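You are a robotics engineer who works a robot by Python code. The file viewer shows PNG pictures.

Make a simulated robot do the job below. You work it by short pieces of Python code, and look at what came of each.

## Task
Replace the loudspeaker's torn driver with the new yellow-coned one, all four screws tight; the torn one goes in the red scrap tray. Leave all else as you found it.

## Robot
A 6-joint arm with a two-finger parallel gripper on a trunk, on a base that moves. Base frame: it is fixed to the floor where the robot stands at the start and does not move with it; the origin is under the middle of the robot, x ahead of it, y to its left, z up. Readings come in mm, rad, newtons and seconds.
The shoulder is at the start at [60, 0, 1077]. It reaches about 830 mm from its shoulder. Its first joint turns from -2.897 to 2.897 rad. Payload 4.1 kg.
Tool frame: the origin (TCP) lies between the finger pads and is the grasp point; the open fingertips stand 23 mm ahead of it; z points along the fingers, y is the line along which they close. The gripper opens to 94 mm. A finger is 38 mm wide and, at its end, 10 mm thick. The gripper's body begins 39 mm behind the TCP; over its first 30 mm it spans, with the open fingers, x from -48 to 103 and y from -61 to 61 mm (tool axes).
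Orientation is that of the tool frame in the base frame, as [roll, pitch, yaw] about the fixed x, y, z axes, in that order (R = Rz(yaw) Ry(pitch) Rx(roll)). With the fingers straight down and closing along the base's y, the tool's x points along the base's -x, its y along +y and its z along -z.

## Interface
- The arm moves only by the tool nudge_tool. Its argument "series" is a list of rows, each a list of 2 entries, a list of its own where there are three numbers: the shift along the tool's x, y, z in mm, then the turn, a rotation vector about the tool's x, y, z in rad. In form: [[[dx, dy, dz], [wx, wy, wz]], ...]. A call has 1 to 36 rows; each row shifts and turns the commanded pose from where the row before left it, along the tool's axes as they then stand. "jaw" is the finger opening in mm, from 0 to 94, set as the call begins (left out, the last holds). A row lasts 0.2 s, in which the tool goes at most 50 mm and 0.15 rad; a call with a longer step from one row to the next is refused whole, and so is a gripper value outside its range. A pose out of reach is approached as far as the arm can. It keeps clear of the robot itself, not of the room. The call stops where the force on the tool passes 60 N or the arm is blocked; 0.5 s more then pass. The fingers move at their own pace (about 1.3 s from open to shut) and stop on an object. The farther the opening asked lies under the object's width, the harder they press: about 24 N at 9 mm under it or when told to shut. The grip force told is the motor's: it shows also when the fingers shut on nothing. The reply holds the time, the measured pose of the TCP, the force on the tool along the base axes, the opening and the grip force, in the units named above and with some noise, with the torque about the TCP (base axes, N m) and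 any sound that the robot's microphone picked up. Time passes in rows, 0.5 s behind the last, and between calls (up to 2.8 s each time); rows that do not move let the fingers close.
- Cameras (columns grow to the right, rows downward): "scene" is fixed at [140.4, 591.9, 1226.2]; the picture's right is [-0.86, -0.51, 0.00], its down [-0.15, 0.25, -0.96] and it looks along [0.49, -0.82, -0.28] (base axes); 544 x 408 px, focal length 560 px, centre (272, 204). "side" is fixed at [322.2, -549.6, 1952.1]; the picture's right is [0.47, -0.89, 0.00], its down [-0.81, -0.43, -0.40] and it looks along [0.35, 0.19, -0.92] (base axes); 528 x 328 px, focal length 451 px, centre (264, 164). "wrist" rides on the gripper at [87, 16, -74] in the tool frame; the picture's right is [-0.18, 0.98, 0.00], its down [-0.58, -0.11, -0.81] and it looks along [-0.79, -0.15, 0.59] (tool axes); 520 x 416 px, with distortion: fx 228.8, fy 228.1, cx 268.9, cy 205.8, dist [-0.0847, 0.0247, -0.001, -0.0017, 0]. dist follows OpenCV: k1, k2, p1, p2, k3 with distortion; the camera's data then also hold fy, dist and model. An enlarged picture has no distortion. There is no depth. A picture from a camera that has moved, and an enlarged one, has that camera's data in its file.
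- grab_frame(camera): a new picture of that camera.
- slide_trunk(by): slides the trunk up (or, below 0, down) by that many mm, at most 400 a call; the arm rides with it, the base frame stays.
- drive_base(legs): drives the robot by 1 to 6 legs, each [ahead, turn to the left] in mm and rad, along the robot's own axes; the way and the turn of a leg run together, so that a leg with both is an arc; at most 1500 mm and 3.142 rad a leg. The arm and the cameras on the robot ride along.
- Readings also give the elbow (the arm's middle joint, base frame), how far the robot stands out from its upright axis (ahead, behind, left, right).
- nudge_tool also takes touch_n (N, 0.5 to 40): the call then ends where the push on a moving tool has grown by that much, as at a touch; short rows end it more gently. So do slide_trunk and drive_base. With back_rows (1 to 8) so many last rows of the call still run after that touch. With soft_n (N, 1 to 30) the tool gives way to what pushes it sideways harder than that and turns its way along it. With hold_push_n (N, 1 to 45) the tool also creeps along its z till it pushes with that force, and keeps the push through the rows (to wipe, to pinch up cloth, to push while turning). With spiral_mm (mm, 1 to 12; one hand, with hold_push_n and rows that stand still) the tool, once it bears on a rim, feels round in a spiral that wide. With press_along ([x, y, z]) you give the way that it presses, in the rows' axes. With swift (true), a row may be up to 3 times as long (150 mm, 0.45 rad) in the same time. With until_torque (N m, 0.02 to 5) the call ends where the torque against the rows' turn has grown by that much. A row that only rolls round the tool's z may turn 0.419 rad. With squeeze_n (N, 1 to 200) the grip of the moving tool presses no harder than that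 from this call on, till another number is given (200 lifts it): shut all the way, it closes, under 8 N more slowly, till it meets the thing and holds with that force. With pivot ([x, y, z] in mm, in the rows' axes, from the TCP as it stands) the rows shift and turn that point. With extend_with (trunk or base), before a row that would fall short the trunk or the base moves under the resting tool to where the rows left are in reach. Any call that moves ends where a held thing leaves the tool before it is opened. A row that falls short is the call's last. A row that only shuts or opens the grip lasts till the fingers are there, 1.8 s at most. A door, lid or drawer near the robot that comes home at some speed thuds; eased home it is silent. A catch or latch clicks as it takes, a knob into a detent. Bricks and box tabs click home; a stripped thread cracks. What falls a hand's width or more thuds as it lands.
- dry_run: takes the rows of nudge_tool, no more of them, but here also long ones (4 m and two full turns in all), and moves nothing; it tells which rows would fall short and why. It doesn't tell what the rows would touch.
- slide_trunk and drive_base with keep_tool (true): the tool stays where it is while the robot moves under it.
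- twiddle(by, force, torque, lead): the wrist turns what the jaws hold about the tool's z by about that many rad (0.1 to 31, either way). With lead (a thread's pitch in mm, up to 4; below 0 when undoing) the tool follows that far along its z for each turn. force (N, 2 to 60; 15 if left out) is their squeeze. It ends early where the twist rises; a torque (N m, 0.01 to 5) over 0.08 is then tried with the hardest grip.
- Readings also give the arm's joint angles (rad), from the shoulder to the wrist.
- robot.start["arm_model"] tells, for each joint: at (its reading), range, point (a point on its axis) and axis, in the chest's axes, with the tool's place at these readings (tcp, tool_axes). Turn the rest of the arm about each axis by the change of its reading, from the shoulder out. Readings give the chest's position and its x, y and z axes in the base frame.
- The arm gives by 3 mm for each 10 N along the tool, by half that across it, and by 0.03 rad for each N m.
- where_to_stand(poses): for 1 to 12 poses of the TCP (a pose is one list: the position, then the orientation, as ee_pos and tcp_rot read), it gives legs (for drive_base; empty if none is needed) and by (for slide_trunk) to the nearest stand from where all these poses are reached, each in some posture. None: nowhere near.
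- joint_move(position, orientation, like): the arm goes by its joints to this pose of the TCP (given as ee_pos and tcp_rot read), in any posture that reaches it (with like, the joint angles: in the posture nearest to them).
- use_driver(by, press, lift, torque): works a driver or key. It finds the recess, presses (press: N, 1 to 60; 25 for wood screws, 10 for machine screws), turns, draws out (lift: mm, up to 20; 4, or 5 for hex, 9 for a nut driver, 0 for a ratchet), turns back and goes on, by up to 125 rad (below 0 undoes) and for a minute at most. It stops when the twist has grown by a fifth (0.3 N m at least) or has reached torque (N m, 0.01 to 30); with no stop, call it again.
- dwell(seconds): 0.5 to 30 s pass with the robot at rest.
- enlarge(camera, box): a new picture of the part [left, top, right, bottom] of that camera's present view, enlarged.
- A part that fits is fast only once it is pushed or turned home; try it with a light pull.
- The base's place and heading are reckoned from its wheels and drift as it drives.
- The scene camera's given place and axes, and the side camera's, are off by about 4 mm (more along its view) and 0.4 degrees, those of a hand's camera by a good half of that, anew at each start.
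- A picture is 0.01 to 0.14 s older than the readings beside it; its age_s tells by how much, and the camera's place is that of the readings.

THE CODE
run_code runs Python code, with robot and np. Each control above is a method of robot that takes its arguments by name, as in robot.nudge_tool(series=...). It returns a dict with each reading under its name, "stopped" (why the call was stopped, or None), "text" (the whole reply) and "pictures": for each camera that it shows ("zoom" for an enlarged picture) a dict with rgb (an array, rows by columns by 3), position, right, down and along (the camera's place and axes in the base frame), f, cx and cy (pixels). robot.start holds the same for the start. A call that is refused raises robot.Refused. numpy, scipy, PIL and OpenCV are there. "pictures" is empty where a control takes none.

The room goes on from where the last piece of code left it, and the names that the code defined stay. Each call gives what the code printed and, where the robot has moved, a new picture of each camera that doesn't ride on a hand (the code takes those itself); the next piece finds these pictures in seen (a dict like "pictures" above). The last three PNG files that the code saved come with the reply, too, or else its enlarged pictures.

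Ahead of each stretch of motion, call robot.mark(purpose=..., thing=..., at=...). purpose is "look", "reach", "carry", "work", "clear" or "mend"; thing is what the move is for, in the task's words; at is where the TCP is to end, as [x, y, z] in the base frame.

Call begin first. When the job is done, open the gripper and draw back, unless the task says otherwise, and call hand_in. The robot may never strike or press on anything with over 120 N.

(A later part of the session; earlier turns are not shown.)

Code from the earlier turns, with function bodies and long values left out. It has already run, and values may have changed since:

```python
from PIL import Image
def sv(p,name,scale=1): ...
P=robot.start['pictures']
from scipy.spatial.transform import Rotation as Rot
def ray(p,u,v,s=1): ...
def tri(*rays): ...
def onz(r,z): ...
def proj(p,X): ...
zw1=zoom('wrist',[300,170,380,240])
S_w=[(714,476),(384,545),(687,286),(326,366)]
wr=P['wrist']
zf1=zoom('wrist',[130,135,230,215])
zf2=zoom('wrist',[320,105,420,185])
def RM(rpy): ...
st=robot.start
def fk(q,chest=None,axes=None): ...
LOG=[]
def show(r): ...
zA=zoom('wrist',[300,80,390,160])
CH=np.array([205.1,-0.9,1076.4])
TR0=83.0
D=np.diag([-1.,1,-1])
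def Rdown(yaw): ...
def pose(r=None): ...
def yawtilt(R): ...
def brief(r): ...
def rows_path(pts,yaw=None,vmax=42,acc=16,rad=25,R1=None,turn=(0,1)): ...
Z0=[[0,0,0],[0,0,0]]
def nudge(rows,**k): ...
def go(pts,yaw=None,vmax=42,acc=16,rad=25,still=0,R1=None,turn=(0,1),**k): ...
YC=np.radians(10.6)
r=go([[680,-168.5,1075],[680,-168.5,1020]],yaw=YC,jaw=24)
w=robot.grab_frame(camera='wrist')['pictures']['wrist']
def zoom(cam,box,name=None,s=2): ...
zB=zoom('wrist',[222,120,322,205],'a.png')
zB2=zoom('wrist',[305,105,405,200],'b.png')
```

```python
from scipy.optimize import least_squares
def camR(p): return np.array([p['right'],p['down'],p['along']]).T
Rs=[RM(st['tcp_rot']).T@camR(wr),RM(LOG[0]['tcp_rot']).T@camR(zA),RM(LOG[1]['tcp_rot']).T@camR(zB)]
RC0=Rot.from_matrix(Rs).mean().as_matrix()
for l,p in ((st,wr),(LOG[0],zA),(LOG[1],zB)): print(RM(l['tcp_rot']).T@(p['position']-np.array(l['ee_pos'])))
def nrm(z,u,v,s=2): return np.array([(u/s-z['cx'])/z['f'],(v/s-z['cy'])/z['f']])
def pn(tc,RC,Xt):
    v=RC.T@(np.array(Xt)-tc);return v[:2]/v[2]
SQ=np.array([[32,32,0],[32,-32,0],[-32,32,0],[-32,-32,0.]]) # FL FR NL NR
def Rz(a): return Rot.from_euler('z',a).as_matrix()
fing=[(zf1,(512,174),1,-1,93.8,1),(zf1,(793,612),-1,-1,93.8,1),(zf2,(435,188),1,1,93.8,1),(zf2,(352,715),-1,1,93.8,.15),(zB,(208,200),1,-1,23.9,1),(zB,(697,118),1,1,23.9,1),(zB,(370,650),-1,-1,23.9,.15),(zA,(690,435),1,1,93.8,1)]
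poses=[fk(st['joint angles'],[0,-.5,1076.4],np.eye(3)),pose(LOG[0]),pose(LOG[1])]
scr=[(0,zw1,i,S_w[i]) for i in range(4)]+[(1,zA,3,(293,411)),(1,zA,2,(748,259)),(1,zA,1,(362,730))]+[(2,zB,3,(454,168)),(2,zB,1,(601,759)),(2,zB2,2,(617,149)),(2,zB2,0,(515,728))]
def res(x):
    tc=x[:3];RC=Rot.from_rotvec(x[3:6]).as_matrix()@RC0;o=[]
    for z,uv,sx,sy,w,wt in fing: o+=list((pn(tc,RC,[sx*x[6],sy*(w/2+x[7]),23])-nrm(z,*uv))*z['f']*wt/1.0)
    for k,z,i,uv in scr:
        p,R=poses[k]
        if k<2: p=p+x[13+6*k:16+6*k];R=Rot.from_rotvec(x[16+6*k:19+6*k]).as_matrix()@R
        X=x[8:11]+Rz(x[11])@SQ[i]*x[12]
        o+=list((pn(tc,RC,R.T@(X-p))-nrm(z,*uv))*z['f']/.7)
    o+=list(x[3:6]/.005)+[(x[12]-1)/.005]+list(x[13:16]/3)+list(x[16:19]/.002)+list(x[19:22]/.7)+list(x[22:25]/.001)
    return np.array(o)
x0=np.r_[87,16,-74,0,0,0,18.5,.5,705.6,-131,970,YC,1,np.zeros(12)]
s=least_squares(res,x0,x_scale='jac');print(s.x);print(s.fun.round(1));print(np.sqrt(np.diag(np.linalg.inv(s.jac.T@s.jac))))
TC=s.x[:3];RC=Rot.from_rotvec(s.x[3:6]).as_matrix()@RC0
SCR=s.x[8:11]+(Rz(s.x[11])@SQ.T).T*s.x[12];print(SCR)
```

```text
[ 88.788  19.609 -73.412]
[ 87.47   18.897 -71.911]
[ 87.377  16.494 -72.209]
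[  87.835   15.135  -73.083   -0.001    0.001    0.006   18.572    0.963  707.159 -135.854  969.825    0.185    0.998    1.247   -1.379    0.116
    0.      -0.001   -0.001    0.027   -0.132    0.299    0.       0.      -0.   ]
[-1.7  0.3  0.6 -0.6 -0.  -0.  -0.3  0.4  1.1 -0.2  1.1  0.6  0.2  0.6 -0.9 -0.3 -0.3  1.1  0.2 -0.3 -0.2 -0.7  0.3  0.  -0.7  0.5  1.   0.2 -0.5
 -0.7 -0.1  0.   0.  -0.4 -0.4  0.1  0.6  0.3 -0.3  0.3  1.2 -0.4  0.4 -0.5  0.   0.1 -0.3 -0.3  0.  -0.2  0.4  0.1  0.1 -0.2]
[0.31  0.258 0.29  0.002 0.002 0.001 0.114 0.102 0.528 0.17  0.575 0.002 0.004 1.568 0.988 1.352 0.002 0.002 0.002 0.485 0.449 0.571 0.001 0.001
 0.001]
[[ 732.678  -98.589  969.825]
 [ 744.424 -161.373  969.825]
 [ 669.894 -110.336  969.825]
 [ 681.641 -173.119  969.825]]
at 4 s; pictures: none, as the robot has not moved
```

```python
from PIL import ImageDraw
def wcal(z,log=None):
    p,R=pose(log or z.get('log'));q=dict(z);M=R@RC
    q.update(position=p+R@TC,right=M[:,0],down=M[:,1],along=M[:,2]);return q
def wzoom(X,half=44):
    c=proj(wcal(wr,LOG[-1]),X);h=half*.8
    c=np.array([np.clip(c[0],half,520-half),np.clip(c[1],h,416-h)])
    return wcal(zoom('wrist',[c[0]-half,c[1]-h,c[0]+half,c[1]+h]))
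def circ(c,rad,n=48): 
    a=np.linspace(0,2*np.pi,n,endpoint=False);return np.array(c)+np.c_[rad*np.cos(a),rad*np.sin(a),0*a]
def over(z,name,pts=(),s=2,crop=None):
    im=Image.fromarray(z['rgb']);o=np.zeros(2)
    if crop is not None:
        c=proj(z,crop[0]);h=crop[1];o=np.round(c-h);im=im.crop((int(o[0]),int(o[1]),int(o[0]+2*h),int(o[1]+2*h)))
        print(name,'crop origin',o,'scale',s)
    im=im.resize((im.width*s,im.height*s),Image.BICUBIC);d=ImageDraw.Draw(im)
    for k,Q in enumerate(pts):
        for X in np.atleast_2d(Q):
            u,v=(proj(z,X)-o)*s;d.ellipse([u-1,v-1,u+1,v+1],fill=['red','lime','yellow','cyan','magenta'][k%5])
    im.save(name)
def fzoom(cam,X,half=45):
    p=P[cam];c=proj(p,X);H,W=p['rgb'].shape[:2];h=half*H/W
    c=np.array([np.clip(c[0],half,W-half),np.clip(c[1],h,H-h)])
    return zoom(cam,[c[0]-half,c[1]-h,c[0]+half,c[1]+h])
def head(X): return [circ(X,3.45),circ(np.array(X)-[0,0,1.0],4.7)]
X=SCR[3]
r=go([[X[0],X[1],1003],[X[0],X[1],992]],yaw=YC,jaw=18,acc=8)
z=wzoom(X);over(z,'a.png',head(X))
over(fzoom('scene',X+[0,0,5]),'b.png')
```

```text
t=5.1 fk=[ 682.05 -173.07  991.01] yaw=0.186 tilt=[-0.001 -0.001] ee=[682.4, -172.0, 990.2] F=[0.0, 0.1, -0.6] T=[0.01, 0.03, -0.01] w=17.9 ff=0.1 q=[0.391, 0.428, 0.0, 1.801, -0.002, 0.913, -0.576] trunk=83.0 stopped=None
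    ["joints allow a turn about the tool's z of: [3.491, -2.443]"]
at 5 s; pictures: scene, side, a.png, b.png
```

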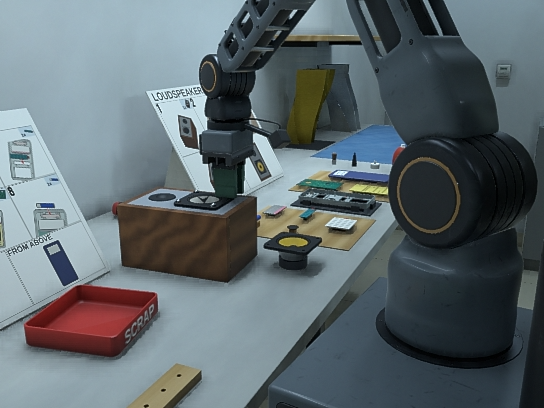

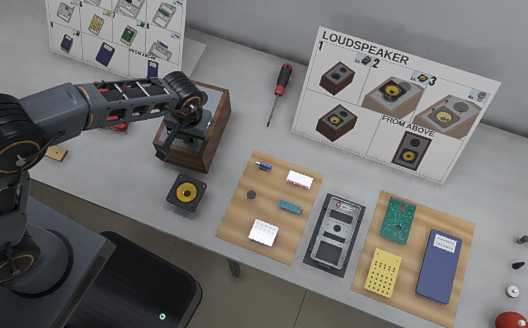

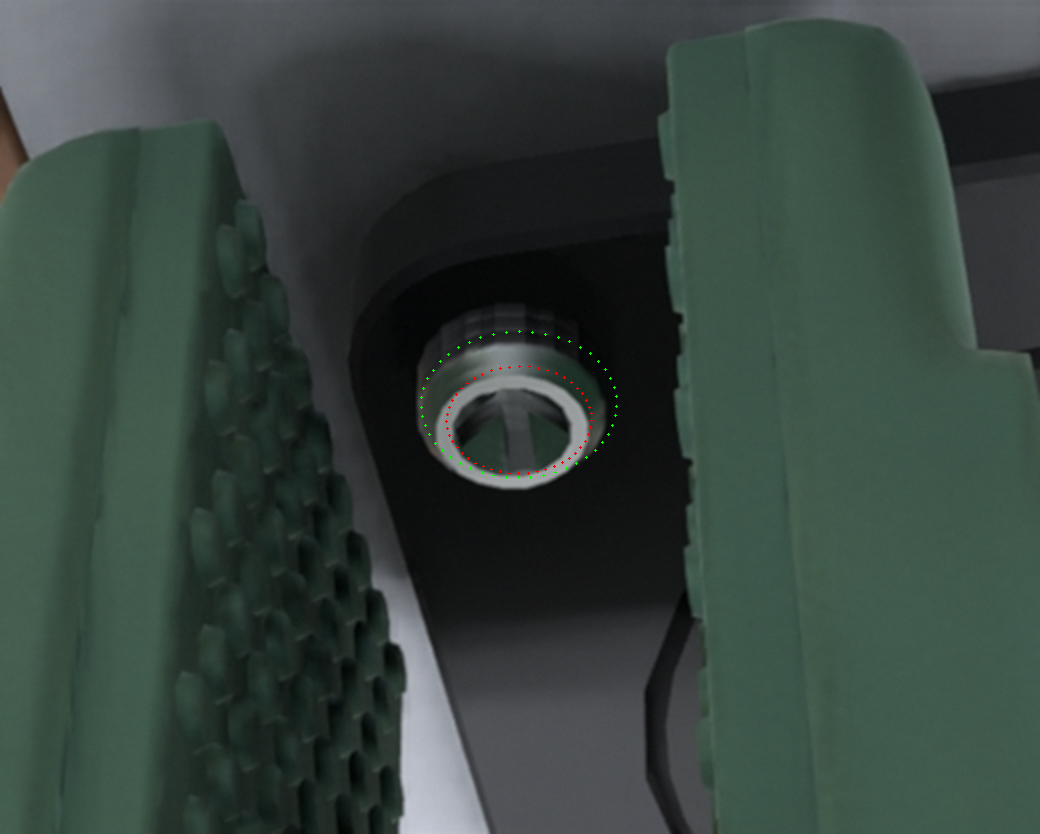

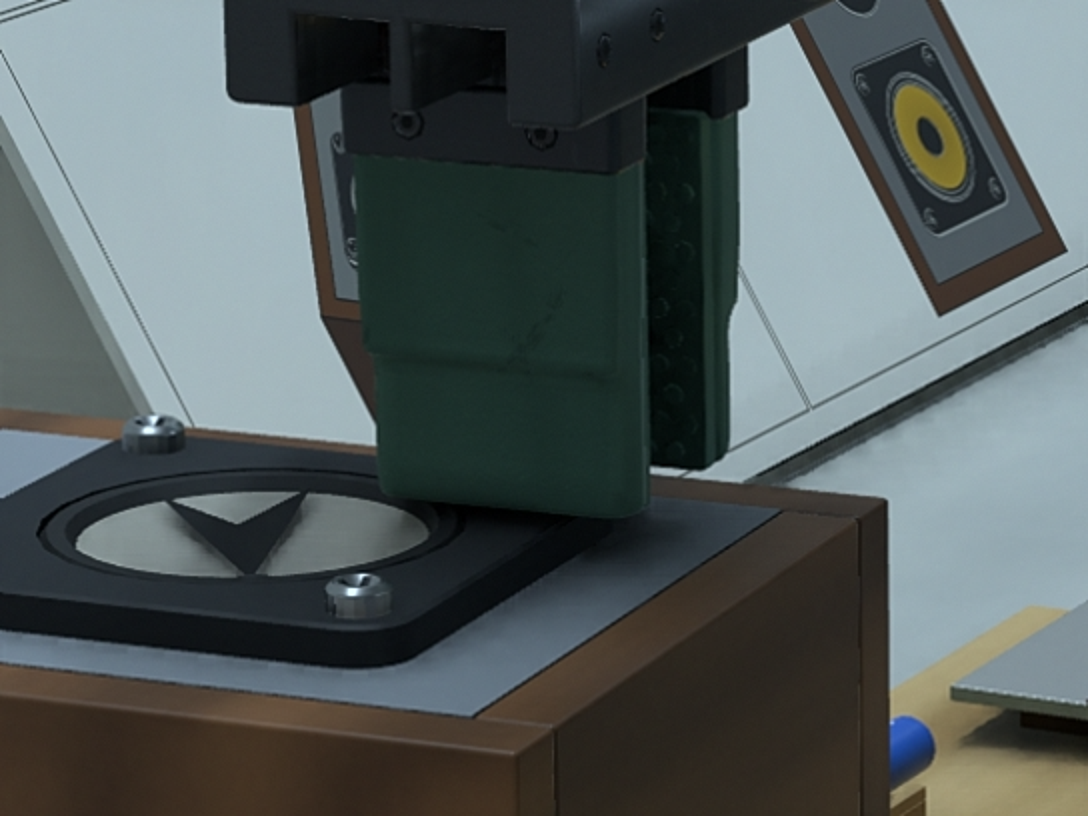

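```python
zC=z
print(onz(ray(z,513,432,2),969.8),tri(ray(z,513,432,2),ray(wcal(zB),454,168,2)))
r=nudge([[[0,0,0.45],[0,0,0]]]*9+[[[0,0,-0.5],[0,0,0]]],touch_n=2,back_rows=1)
z=wzoom(X);over(z,'a.png',head(X))
over(fzoom('scene',X+[0,0,5]),'b.png')
```

```text
[ 682.358 -173.412  969.8  ] (array([ 679.581, -173.25 ,  972.681]), [0.2, 0.2])
t=7.4 fk=[ 681.49 -171.86  989.12] yaw=0.186 tilt=[-0.002 -0.001] ee=[682.1, -170.8, 989.0] F=[-0.1, -0.5, 1.3] T=[0.02, -0.01, -0.01] w=18.2 ff=0.0 q=[0.389, 0.429, 0.0, 1.806, -0.002, 0.908, -0.574] trunk=83.0 stopped=None
    ["joints allow a turn about the tool's z of: [3.491, -2.443]", 'a touch in row 8; it went on from row 10']
at 7 s; pictures: scene, side, a.png, b.png
```

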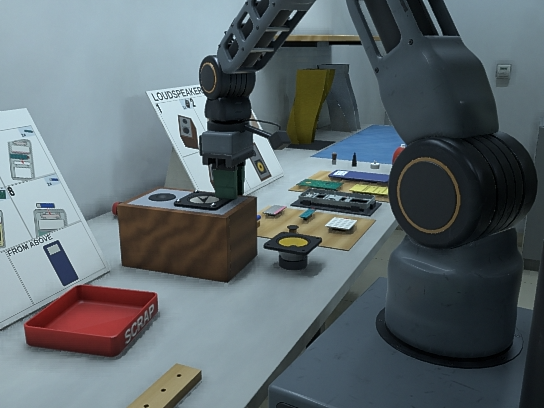

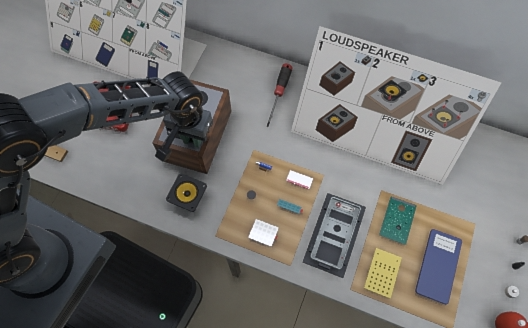

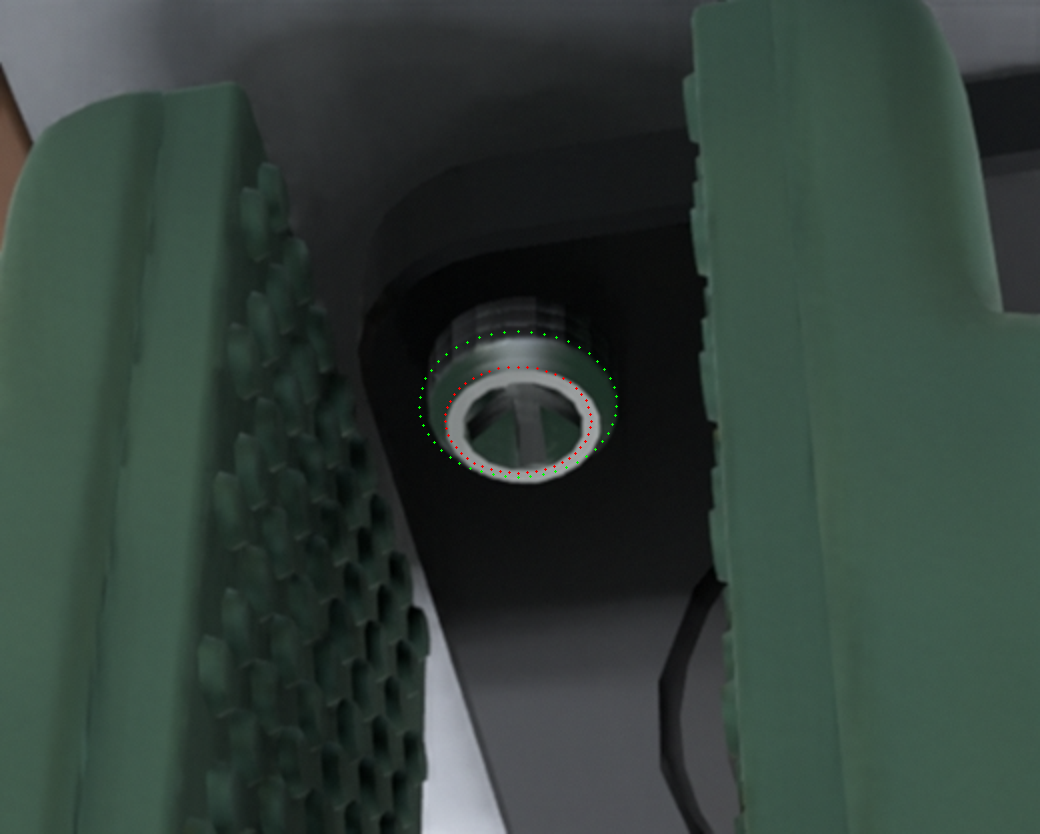

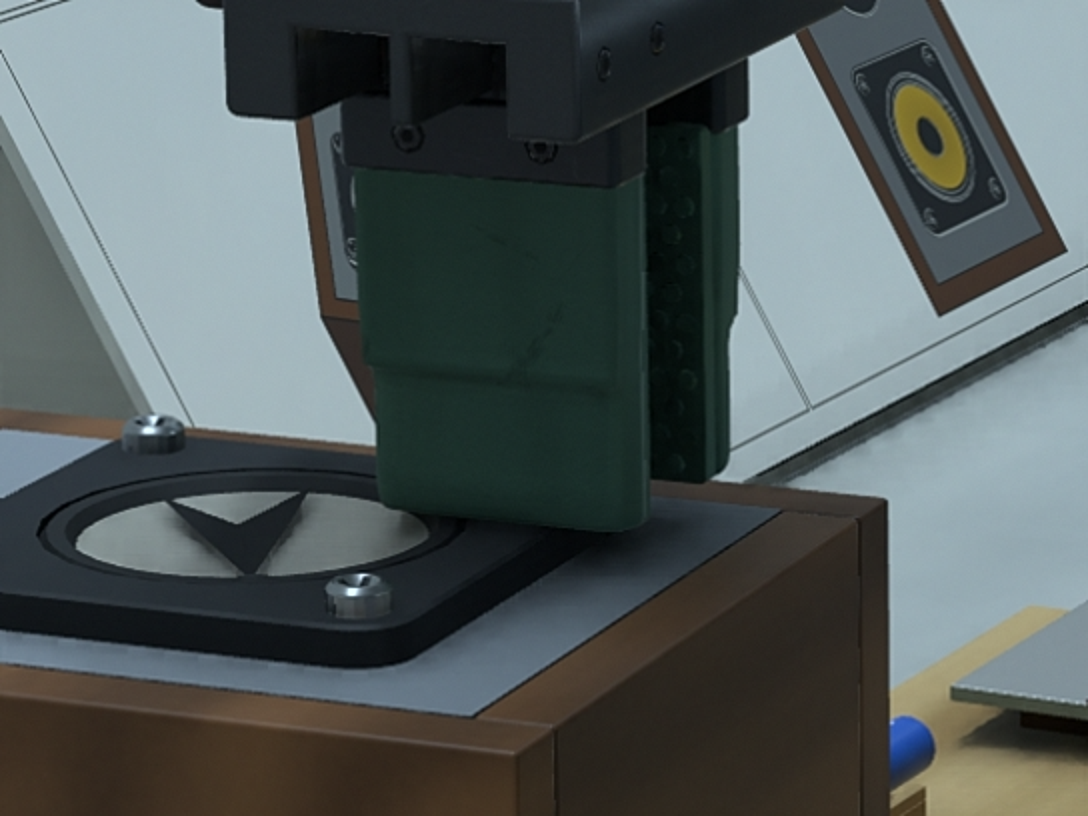

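```python
def intool(z,u,v,zt,s=2):
    d=RC@np.r_[nrm(z,u,v,s),1];return TC+d*(zt-TC[2])/d[2]
e=intool(z,523,426,19.3);print(e)
robot.mark(purpose='work',thing='near right screw',at=[682,-173,990])
r=nudge([[[e[0],e[1],-0.6],[0,0,0]],Z0,Z0,Z0,Z0],jaw=0)
z=wzoom(X);over(z,'a.png',head(X));zD=z
r=nudge([[[0,0,0],[0,0,-a]] for a in (0.05,0.1,0.15,0.15,0.1)]+[Z0]*2)
z=wzoom(X);over(z,'b.png',head(X))
```

```text
[-0.295 -1.093 19.3  ]
t=8.5 fk=[ 681.64 -172.9   989.98] yaw=0.186 tilt=[-0.002 -0.001] ee=[682.2, -171.8, 990.3] F=[0.7, 0.0, 0.7] T=[0.01, 0.03, 0.0] w=7.6 ff=23.7 q=[0.391, 0.429, 0.0, 1.803, -0.002, 0.911, -0.576] trunk=83.0 stopped=None
    ['mean force: [-0.3, -0.16, -0.01]', "joints allow a turn about the tool's z of: [3.491, -2.443]"]
t=10.1 fk=[ 682.06 -172.55  989.57] yaw=0.741 tilt=[ 0.002 -0.005] ee=[682.1, -171.8, 990.4] F=[-2.9, -2.0, 0.4] T=[-0.02, 0.03, -0.05] w=8.0 ff=24.2 q=[0.389, 0.428, 0.0, 1.806, -0.005, 0.904, -1.127] trunk=83.0 stopped=None
    ['mean force: [-2.19, -1.99, 0.73]', "joints allow a turn about the tool's z of: [4.014, -1.745]"]
at 10 s; pictures: scene, side, a.png, b.png
```

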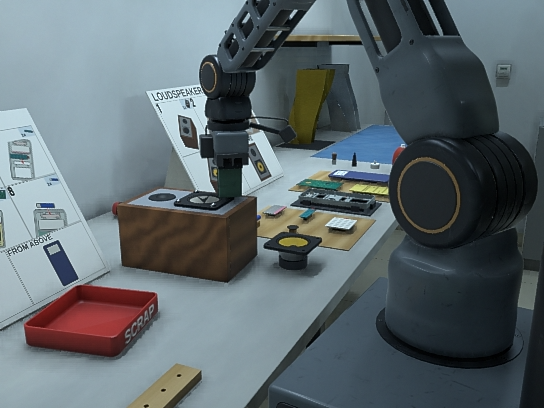

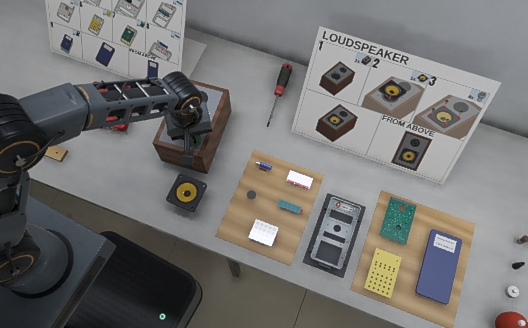

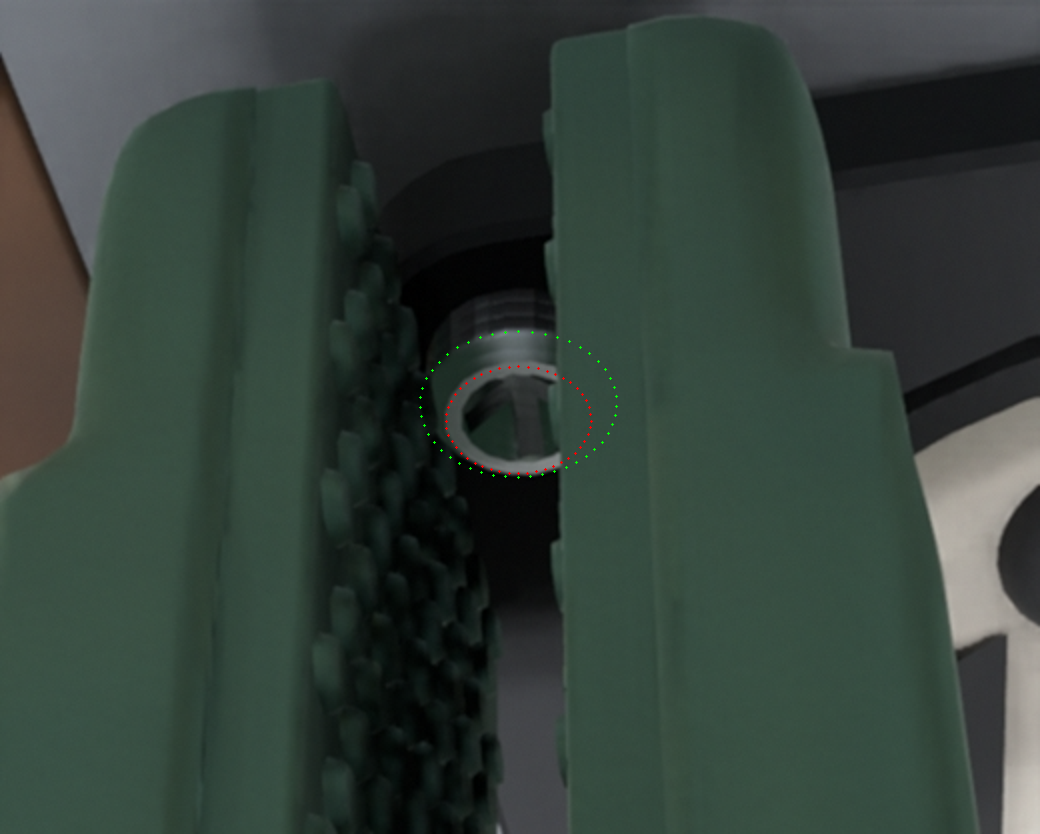

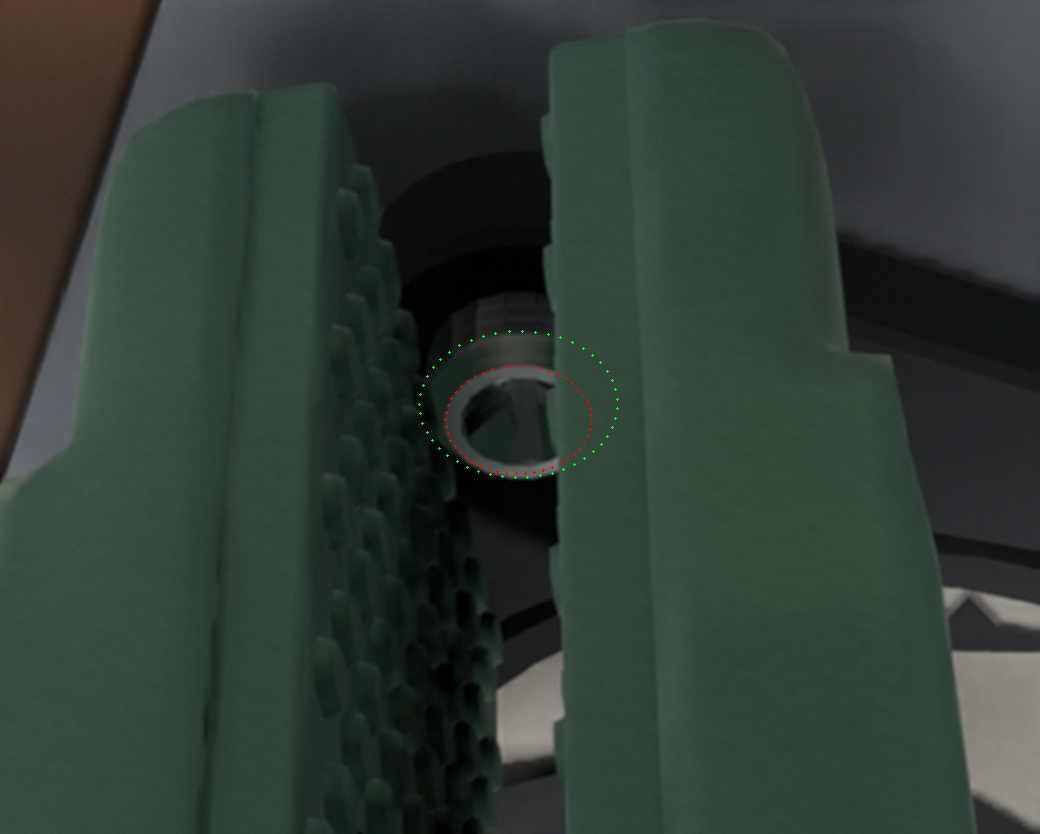

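```python
def tw(**k):
    r=robot.twiddle(**k);LOG.append(r);brief(r);return r
r=tw(by=-12.6,force=15,lead=-0.8)
print(r.keys())
z=wzoom(X);over(z,'a.png',head(X))
over(fzoom('scene',X+[0,0,5]),'b.png')
```

```text
t=40.3 fk=[ 682.29 -173.09  993.92] yaw=0.786 tilt=[ 0.01 -0.  ] ee=[684.5, -171.4, 993.6] F=[0.1, -0.7, -0.9] T=[0.0, -0.01, 0.03] w=15.1 ff=0.0 q=[0.393, 0.419, 0.0, 1.805, 0.005, 0.908, -1.182] trunk=83.0 stopped=None
    ['mean force: [0.05, -0.13, -3.53]', 'fingers rolled: -12.601', 'strokes: 5']
dict_keys(['stopped', 'text', 't', 'ee_pos', 'tcp_rot', 'force', 'mean force', 'ft_torque', 'gripper_width', 'finger_force', 'joint angles', 'elbow', 'trunk travel left (down, up)', 'robot x, y, heading', 'stands out', 'chest position', 'chest axes', 'fingers rolled', 'strokes', 'pictures'])
at 40 s; pictures: scene, side, a.png, b.png
```

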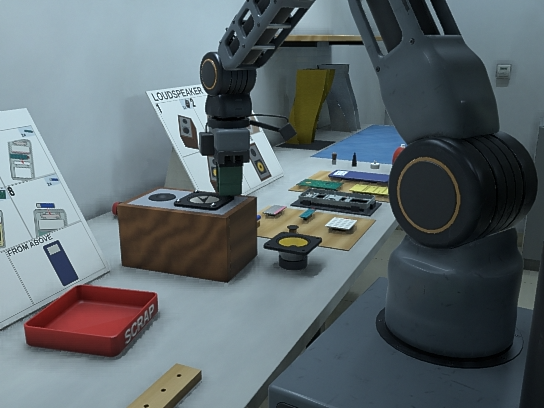

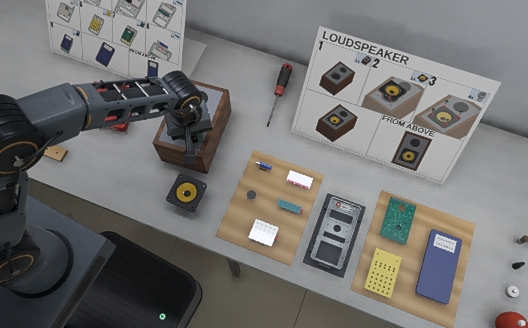

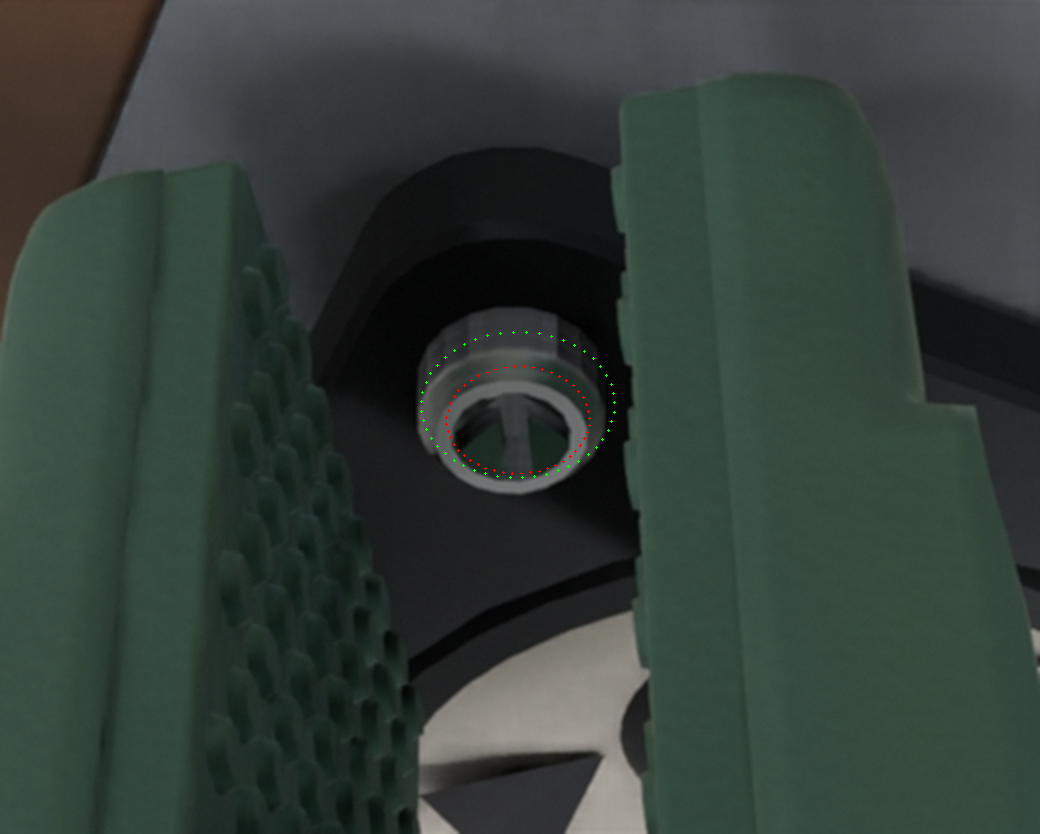

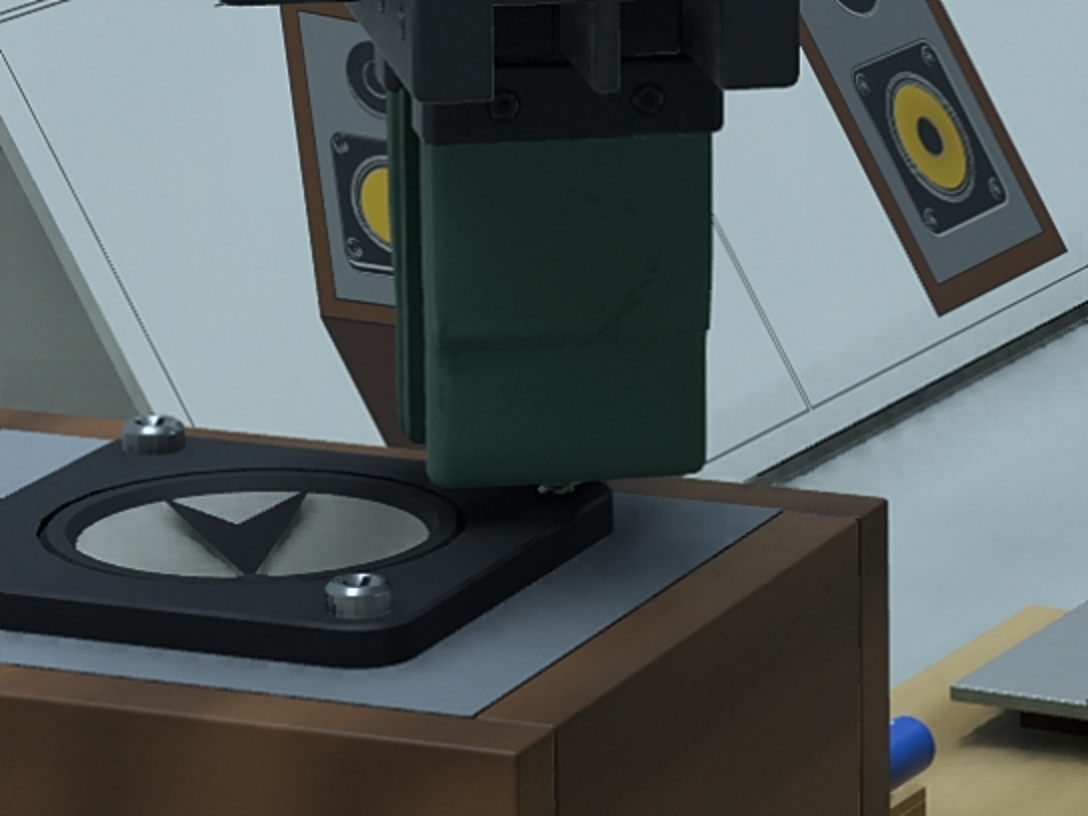

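```python
import time
p,R=pose();Xs=onz(ray(z,513,437,2),969.8+1.67);print(Xs)
r=go([[Xs[0],Xs[1],991.4]])
t0=time.time()
r=tw(by=-31,force=15,lead=-0.8)
print(time.time()-t0)
z=wzoom(X+[0,0,4]);over(z,'a.png',head(X+[0,0,4]))
over(fzoom('scene',X+[0,0,5]),'b.png')
```

```text
[ 681.358 -173.622  971.47 ]
t=40.9 fk=[ 681.56 -173.09  990.56] yaw=0.787 tilt=[-0.002  0.003] ee=[681.9, -171.7, 990.6] F=[0.4, -0.7, 0.2] T=[0.02, 0.01, -0.01] w=15.1 ff=0.1 q=[0.393, 0.429, 0.0, 1.801, 0.003, 0.915, -1.182] trunk=83.0 stopped=None
    ["joints allow a turn about the tool's z of: [4.189, -1.745]"]
t=71.7 fk=[ 682.   -173.07  996.31] yaw=2.209 tilt=[-0.01   0.002] ee=[682.8, -170.6, 997.8] F=[-0.4, -0.5, 0.2] T=[0.01, 0.02, -0.02] w=8.2 ff=17.6 q=[0.391, 0.424, 0.0, 1.789, -0.002, 0.939, -2.599] trunk=83.0 stopped=it has come off its thread and is still held
    ['fingers rolled: -13.963', 'strokes: 5', 'stopped: it has come off its thread and is still held']
38.79007911682129
at 72 s; pictures: scene, side, a.png, b.png
```

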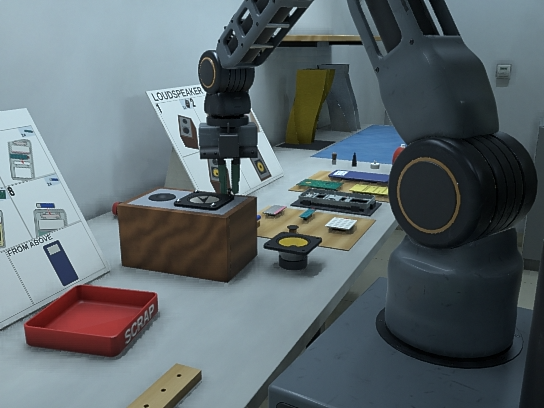

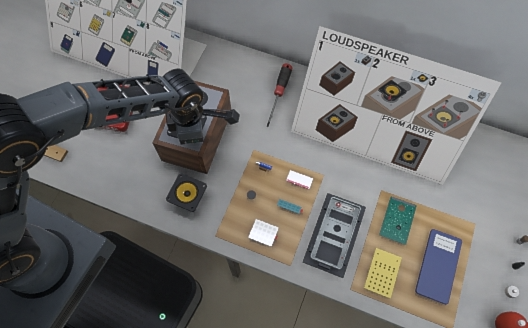

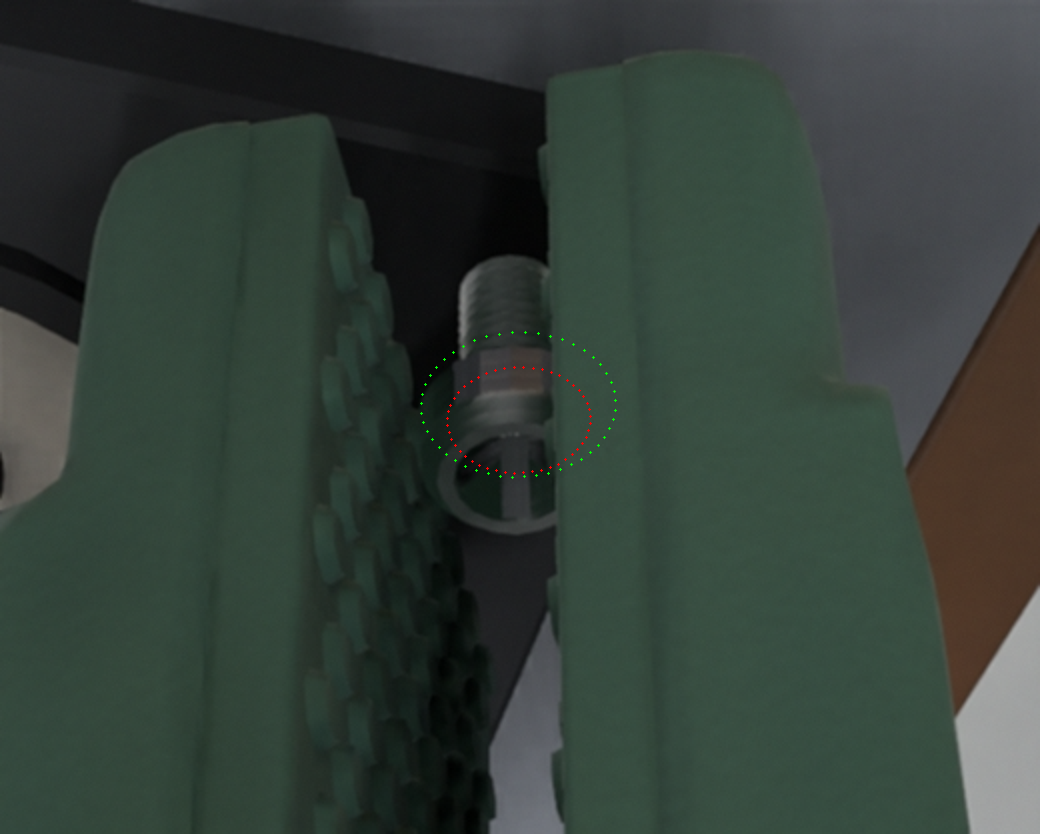

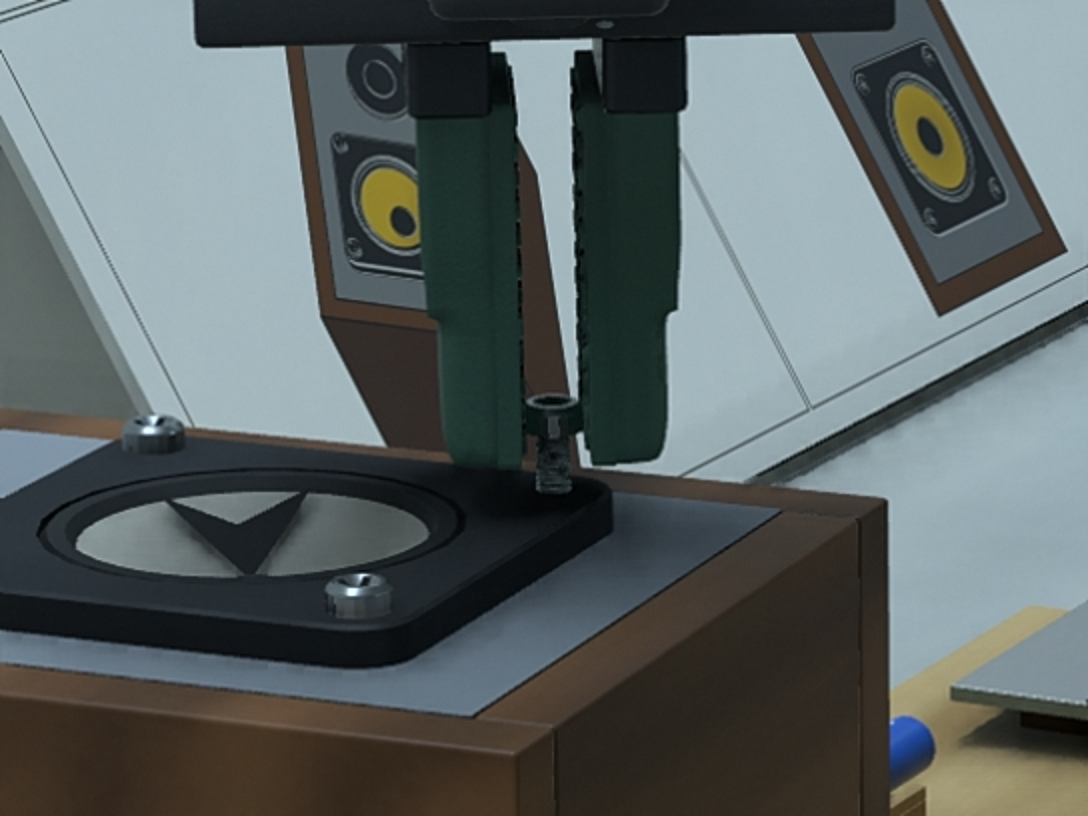

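```python
YS=0.107
STR=np.array([[514.2,170.6,863]])+np.outer(np.arange(4)*30,[-np.sin(YS),np.cos(YS),0])
robot.mark(purpose='carry',thing='near right screw',at=[514,171,888])
p,R=pose()
r=go([[p[0],p[1],1028],[590,10,1020],[STR[0,0],STR[0,1],940],[STR[0,0],STR[0,1],908]],yaw=YS,rad=30,turn=(0.04,0.97))
w=robot.grab_frame(camera='wrist')['pictures']['wrist'];sv(w,'c.png',2)
z=wzoom(STR[0]+[0,0,10]);over(z,'a.png',[circ(h,2.8) for h in STR])
over(fzoom('scene',STR[0]+[0,0,10]),'b.png')
```

```text
t=75.8 fk=[516.03 171.53 908.91] yaw=0.110 tilt=[0.002 0.002] ee=[515.5, 172.9, 908.4] F=[0.1, -0.2, -0.5] T=[-0.01, -0.02, 0.02] w=8.2 ff=17.9 q=[-0.602, 0.265, 0.0, 2.398, 0.0, 0.476, 0.492] trunk=83.0 stopped=None
    ["joints allow a turn about the tool's z of: [2.443, -3.491]"]
at 76 s; pictures: scene, side, c.png, a.png, b.png
```

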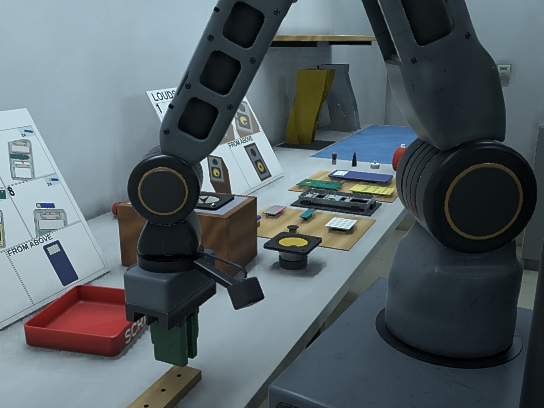

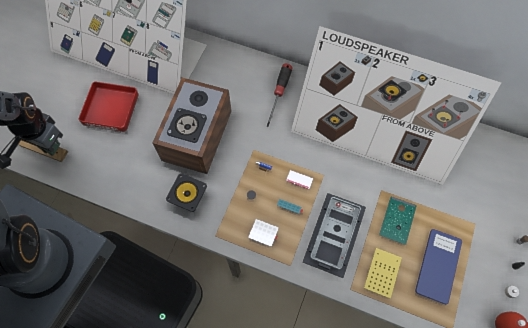

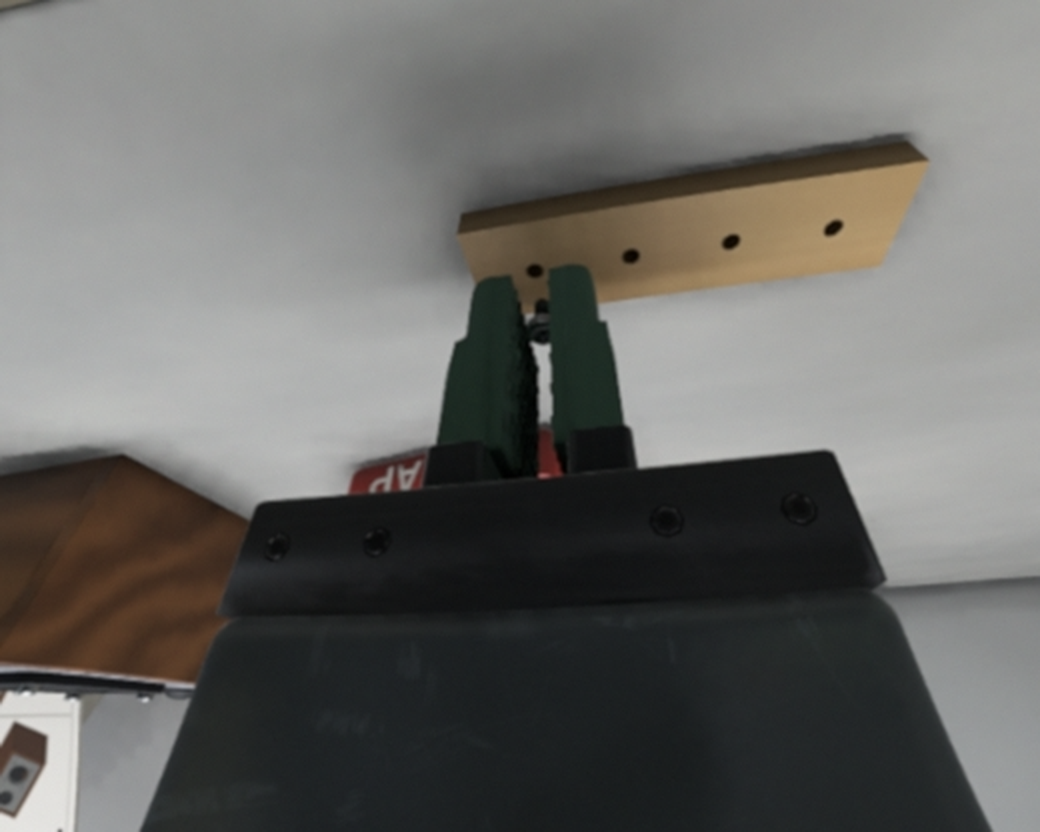

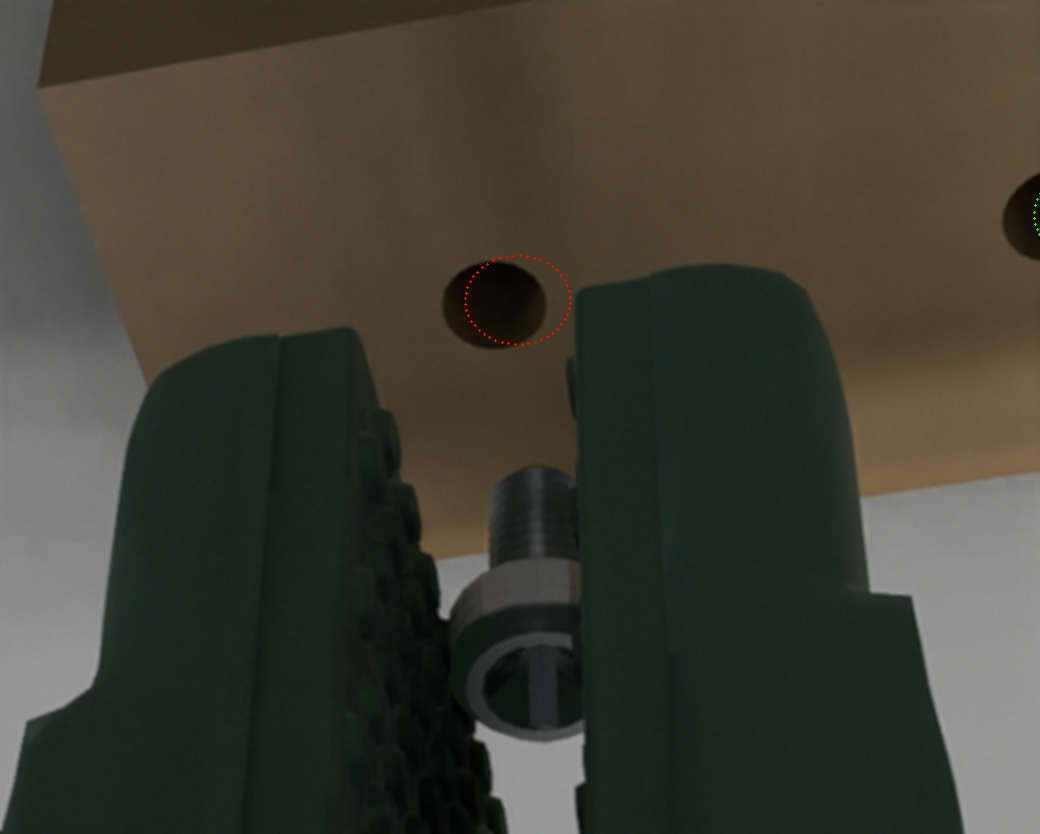

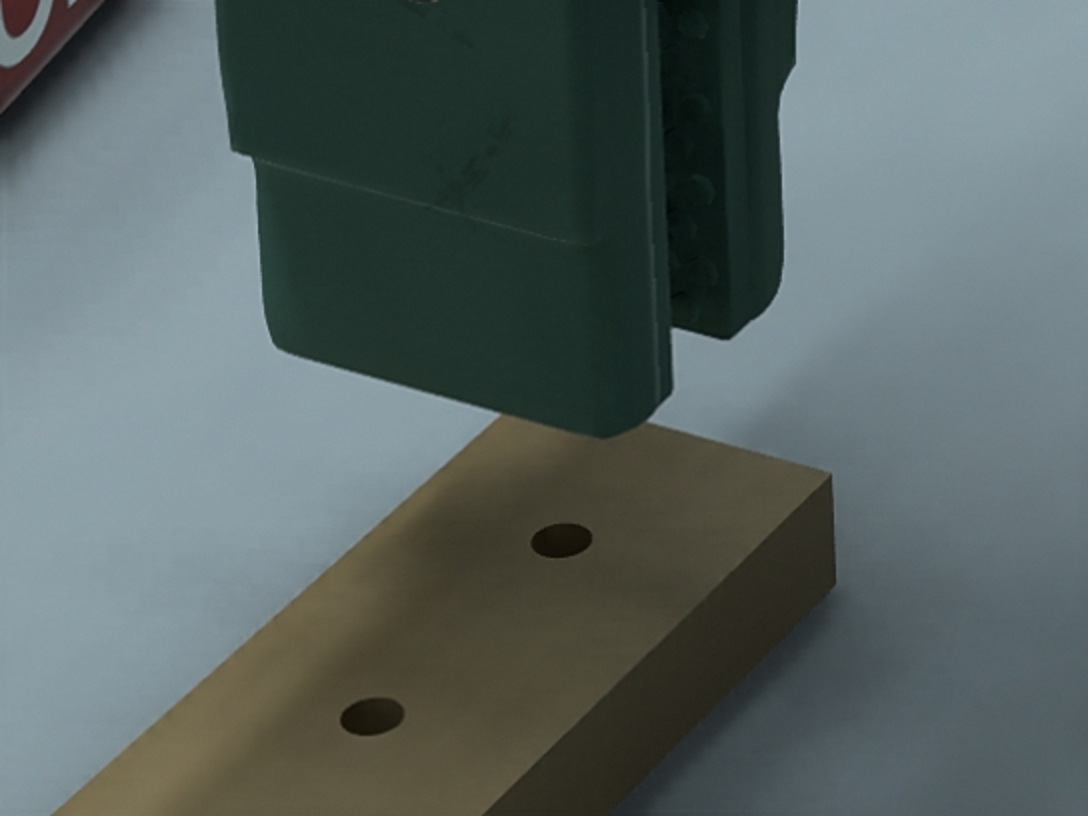

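```python
from scipy import ndimage as ndi
def blob(z,X,rpx=55,frac=.62):
    g=z['rgb'].astype(float).mean(2);g=ndi.gaussian_filter(g,.8);c=proj(z,X)
    yy,xx=np.mgrid[:g.shape[0],:g.shape[1]];m=(xx+.5-c[0])**2+(yy+.5-c[1])**2<rpx**2
    bg=np.percentile(g[m],70);lo=np.percentile(g[m],5)
    lab,n=ndi.label((g<lo+(bg-lo)*frac)&m);k=1+np.argmax(ndi.sum(lab>0,lab,range(1,n+1)))
    b=ndi.binary_fill_holes(lab==k);cy,cx=ndi.center_of_mass(b);return cx+.5,cy+.5,b.sum()
zS=z
rs=[]
for h in STR:
    zz=wzoom(h);u,v,a=blob(zz,h+[0,-1.5,0]);rs.append(ray(zz,u,v));print(u,v,a)
for zt in (862,863,864):
    Q=np.array([onz(a,zt) for a in rs]);print(zt,Q[:,:2].tolist(),np.linalg.norm(np.diff(Q,axis=0),axis=1))
for zt in (17,17.8,18.6): print(intool(zS,543,686,zt))
def tpts(Xt):
    p,R=pose();return (R@np.atleast_2d(Xt).T).T+p
def screwpts(c,L=10): 
    c=np.array(c,float);return [tpts(circ(c,3.6)),tpts(circ(c+[0,0,1,],4.6)),tpts(circ(c+[0,0,3.7],4.6)),tpts(circ(c+[0,0,3.7+L],2.4))]
over(zS,'a.png',screwpts(intool(zS,543,686,17.8)),s=5,crop=(tpts([0,0,24])[0],100))
```

```text
247.7303839732888 213.82387312186978 1797
239.2854526425955 216.66745159602303 1911
233.65388496468213 218.43390514631685 1982
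232.39463019250255 217.01367781155014 1974
862 [[515.0861477210776, 169.27932624751176], [511.972654197579, 199.02249155223603], [508.79056514392823, 228.82443122567616], [505.6083266731336, 258.63193175645347]] [29.906 29.971 29.977]
863 [[514.3501283929854, 169.34220672129106], [511.2626226182383, 198.83711138208528], [508.10709386741377, 228.39029983292042], [504.9514169466023, 257.9490027256554]] [29.656 29.721 29.727]
864 [[513.6141090648932, 169.40508719507037], [510.5525910388977, 198.65173121193453], [507.4236225908993, 227.9561684401647], [504.29450722007095, 257.2660736948575]] [29.406 29.471 29.476]
[ 1.678  0.229 17.   ]
[ 0.913  0.097 17.8  ]
[ 0.148 -0.036 18.6  ]
a.png crop origin [172. 205.] scale 5
at 76 s; pictures: a.png
```

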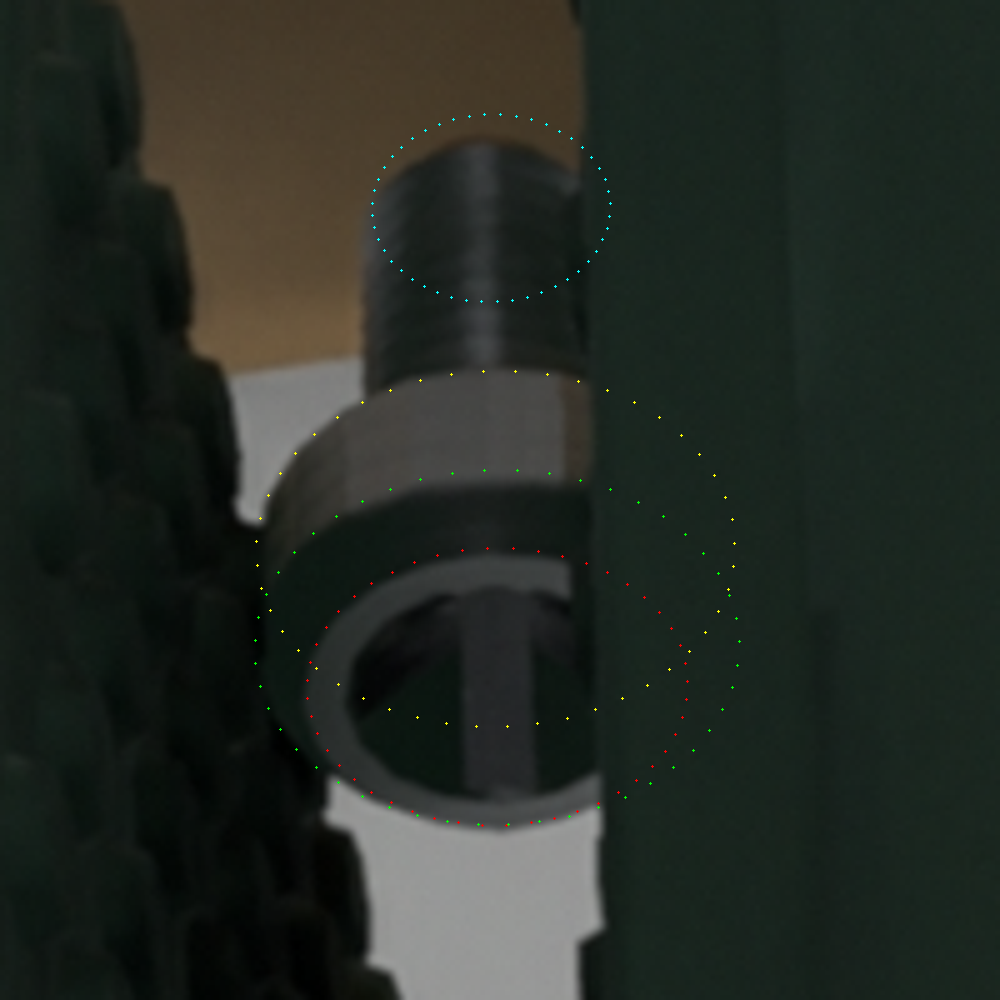

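```python
zsc=fzoom('scene',STR[0]+[0,0,10])
def tie(z,pairs,s=2):
    # small rotation of a fixed camera so that known points fall on their pixels
    def f(x):
        q=dict(z);M=camR(z)@Rot.from_rotvec([x[0],x[1],0]).as_matrix();q.update(right=M[:,0],down=M[:,1],along=M[:,2]);return q
    s_=least_squares(lambda x:np.concatenate([proj(f(x),X)-np.array(uv)/s for X,uv in pairs]),[0,0],x_scale=1e-3)
    print('tie',s_.x*1000,s_.fun.round(1));return f(s_.x)
hw=8.2/2+.96
zt_=tie(zsc,[(tpts([18.57,-hw,23])[0],(728,339))])
print(tri(ray(zt_,561,540,2),rs[0]),tri(ray(zt_,372,716,2),rs[1]))
over(zt_,'a.png',[tpts([[sx*18.57,y,23] for sx in (-1,1) for y in (hw,hw+3.4,hw+9.3,-hw,-hw-3.4)])])
```

```text
tie [ 4.882 -1.981] [0. 0.]
(array([515.422, 169.263, 861.615]), [0.04, 0.04]) (array([512.388, 199.131, 861.421]), [0.0, 0.0])
at 76 s; pictures: a.png
```

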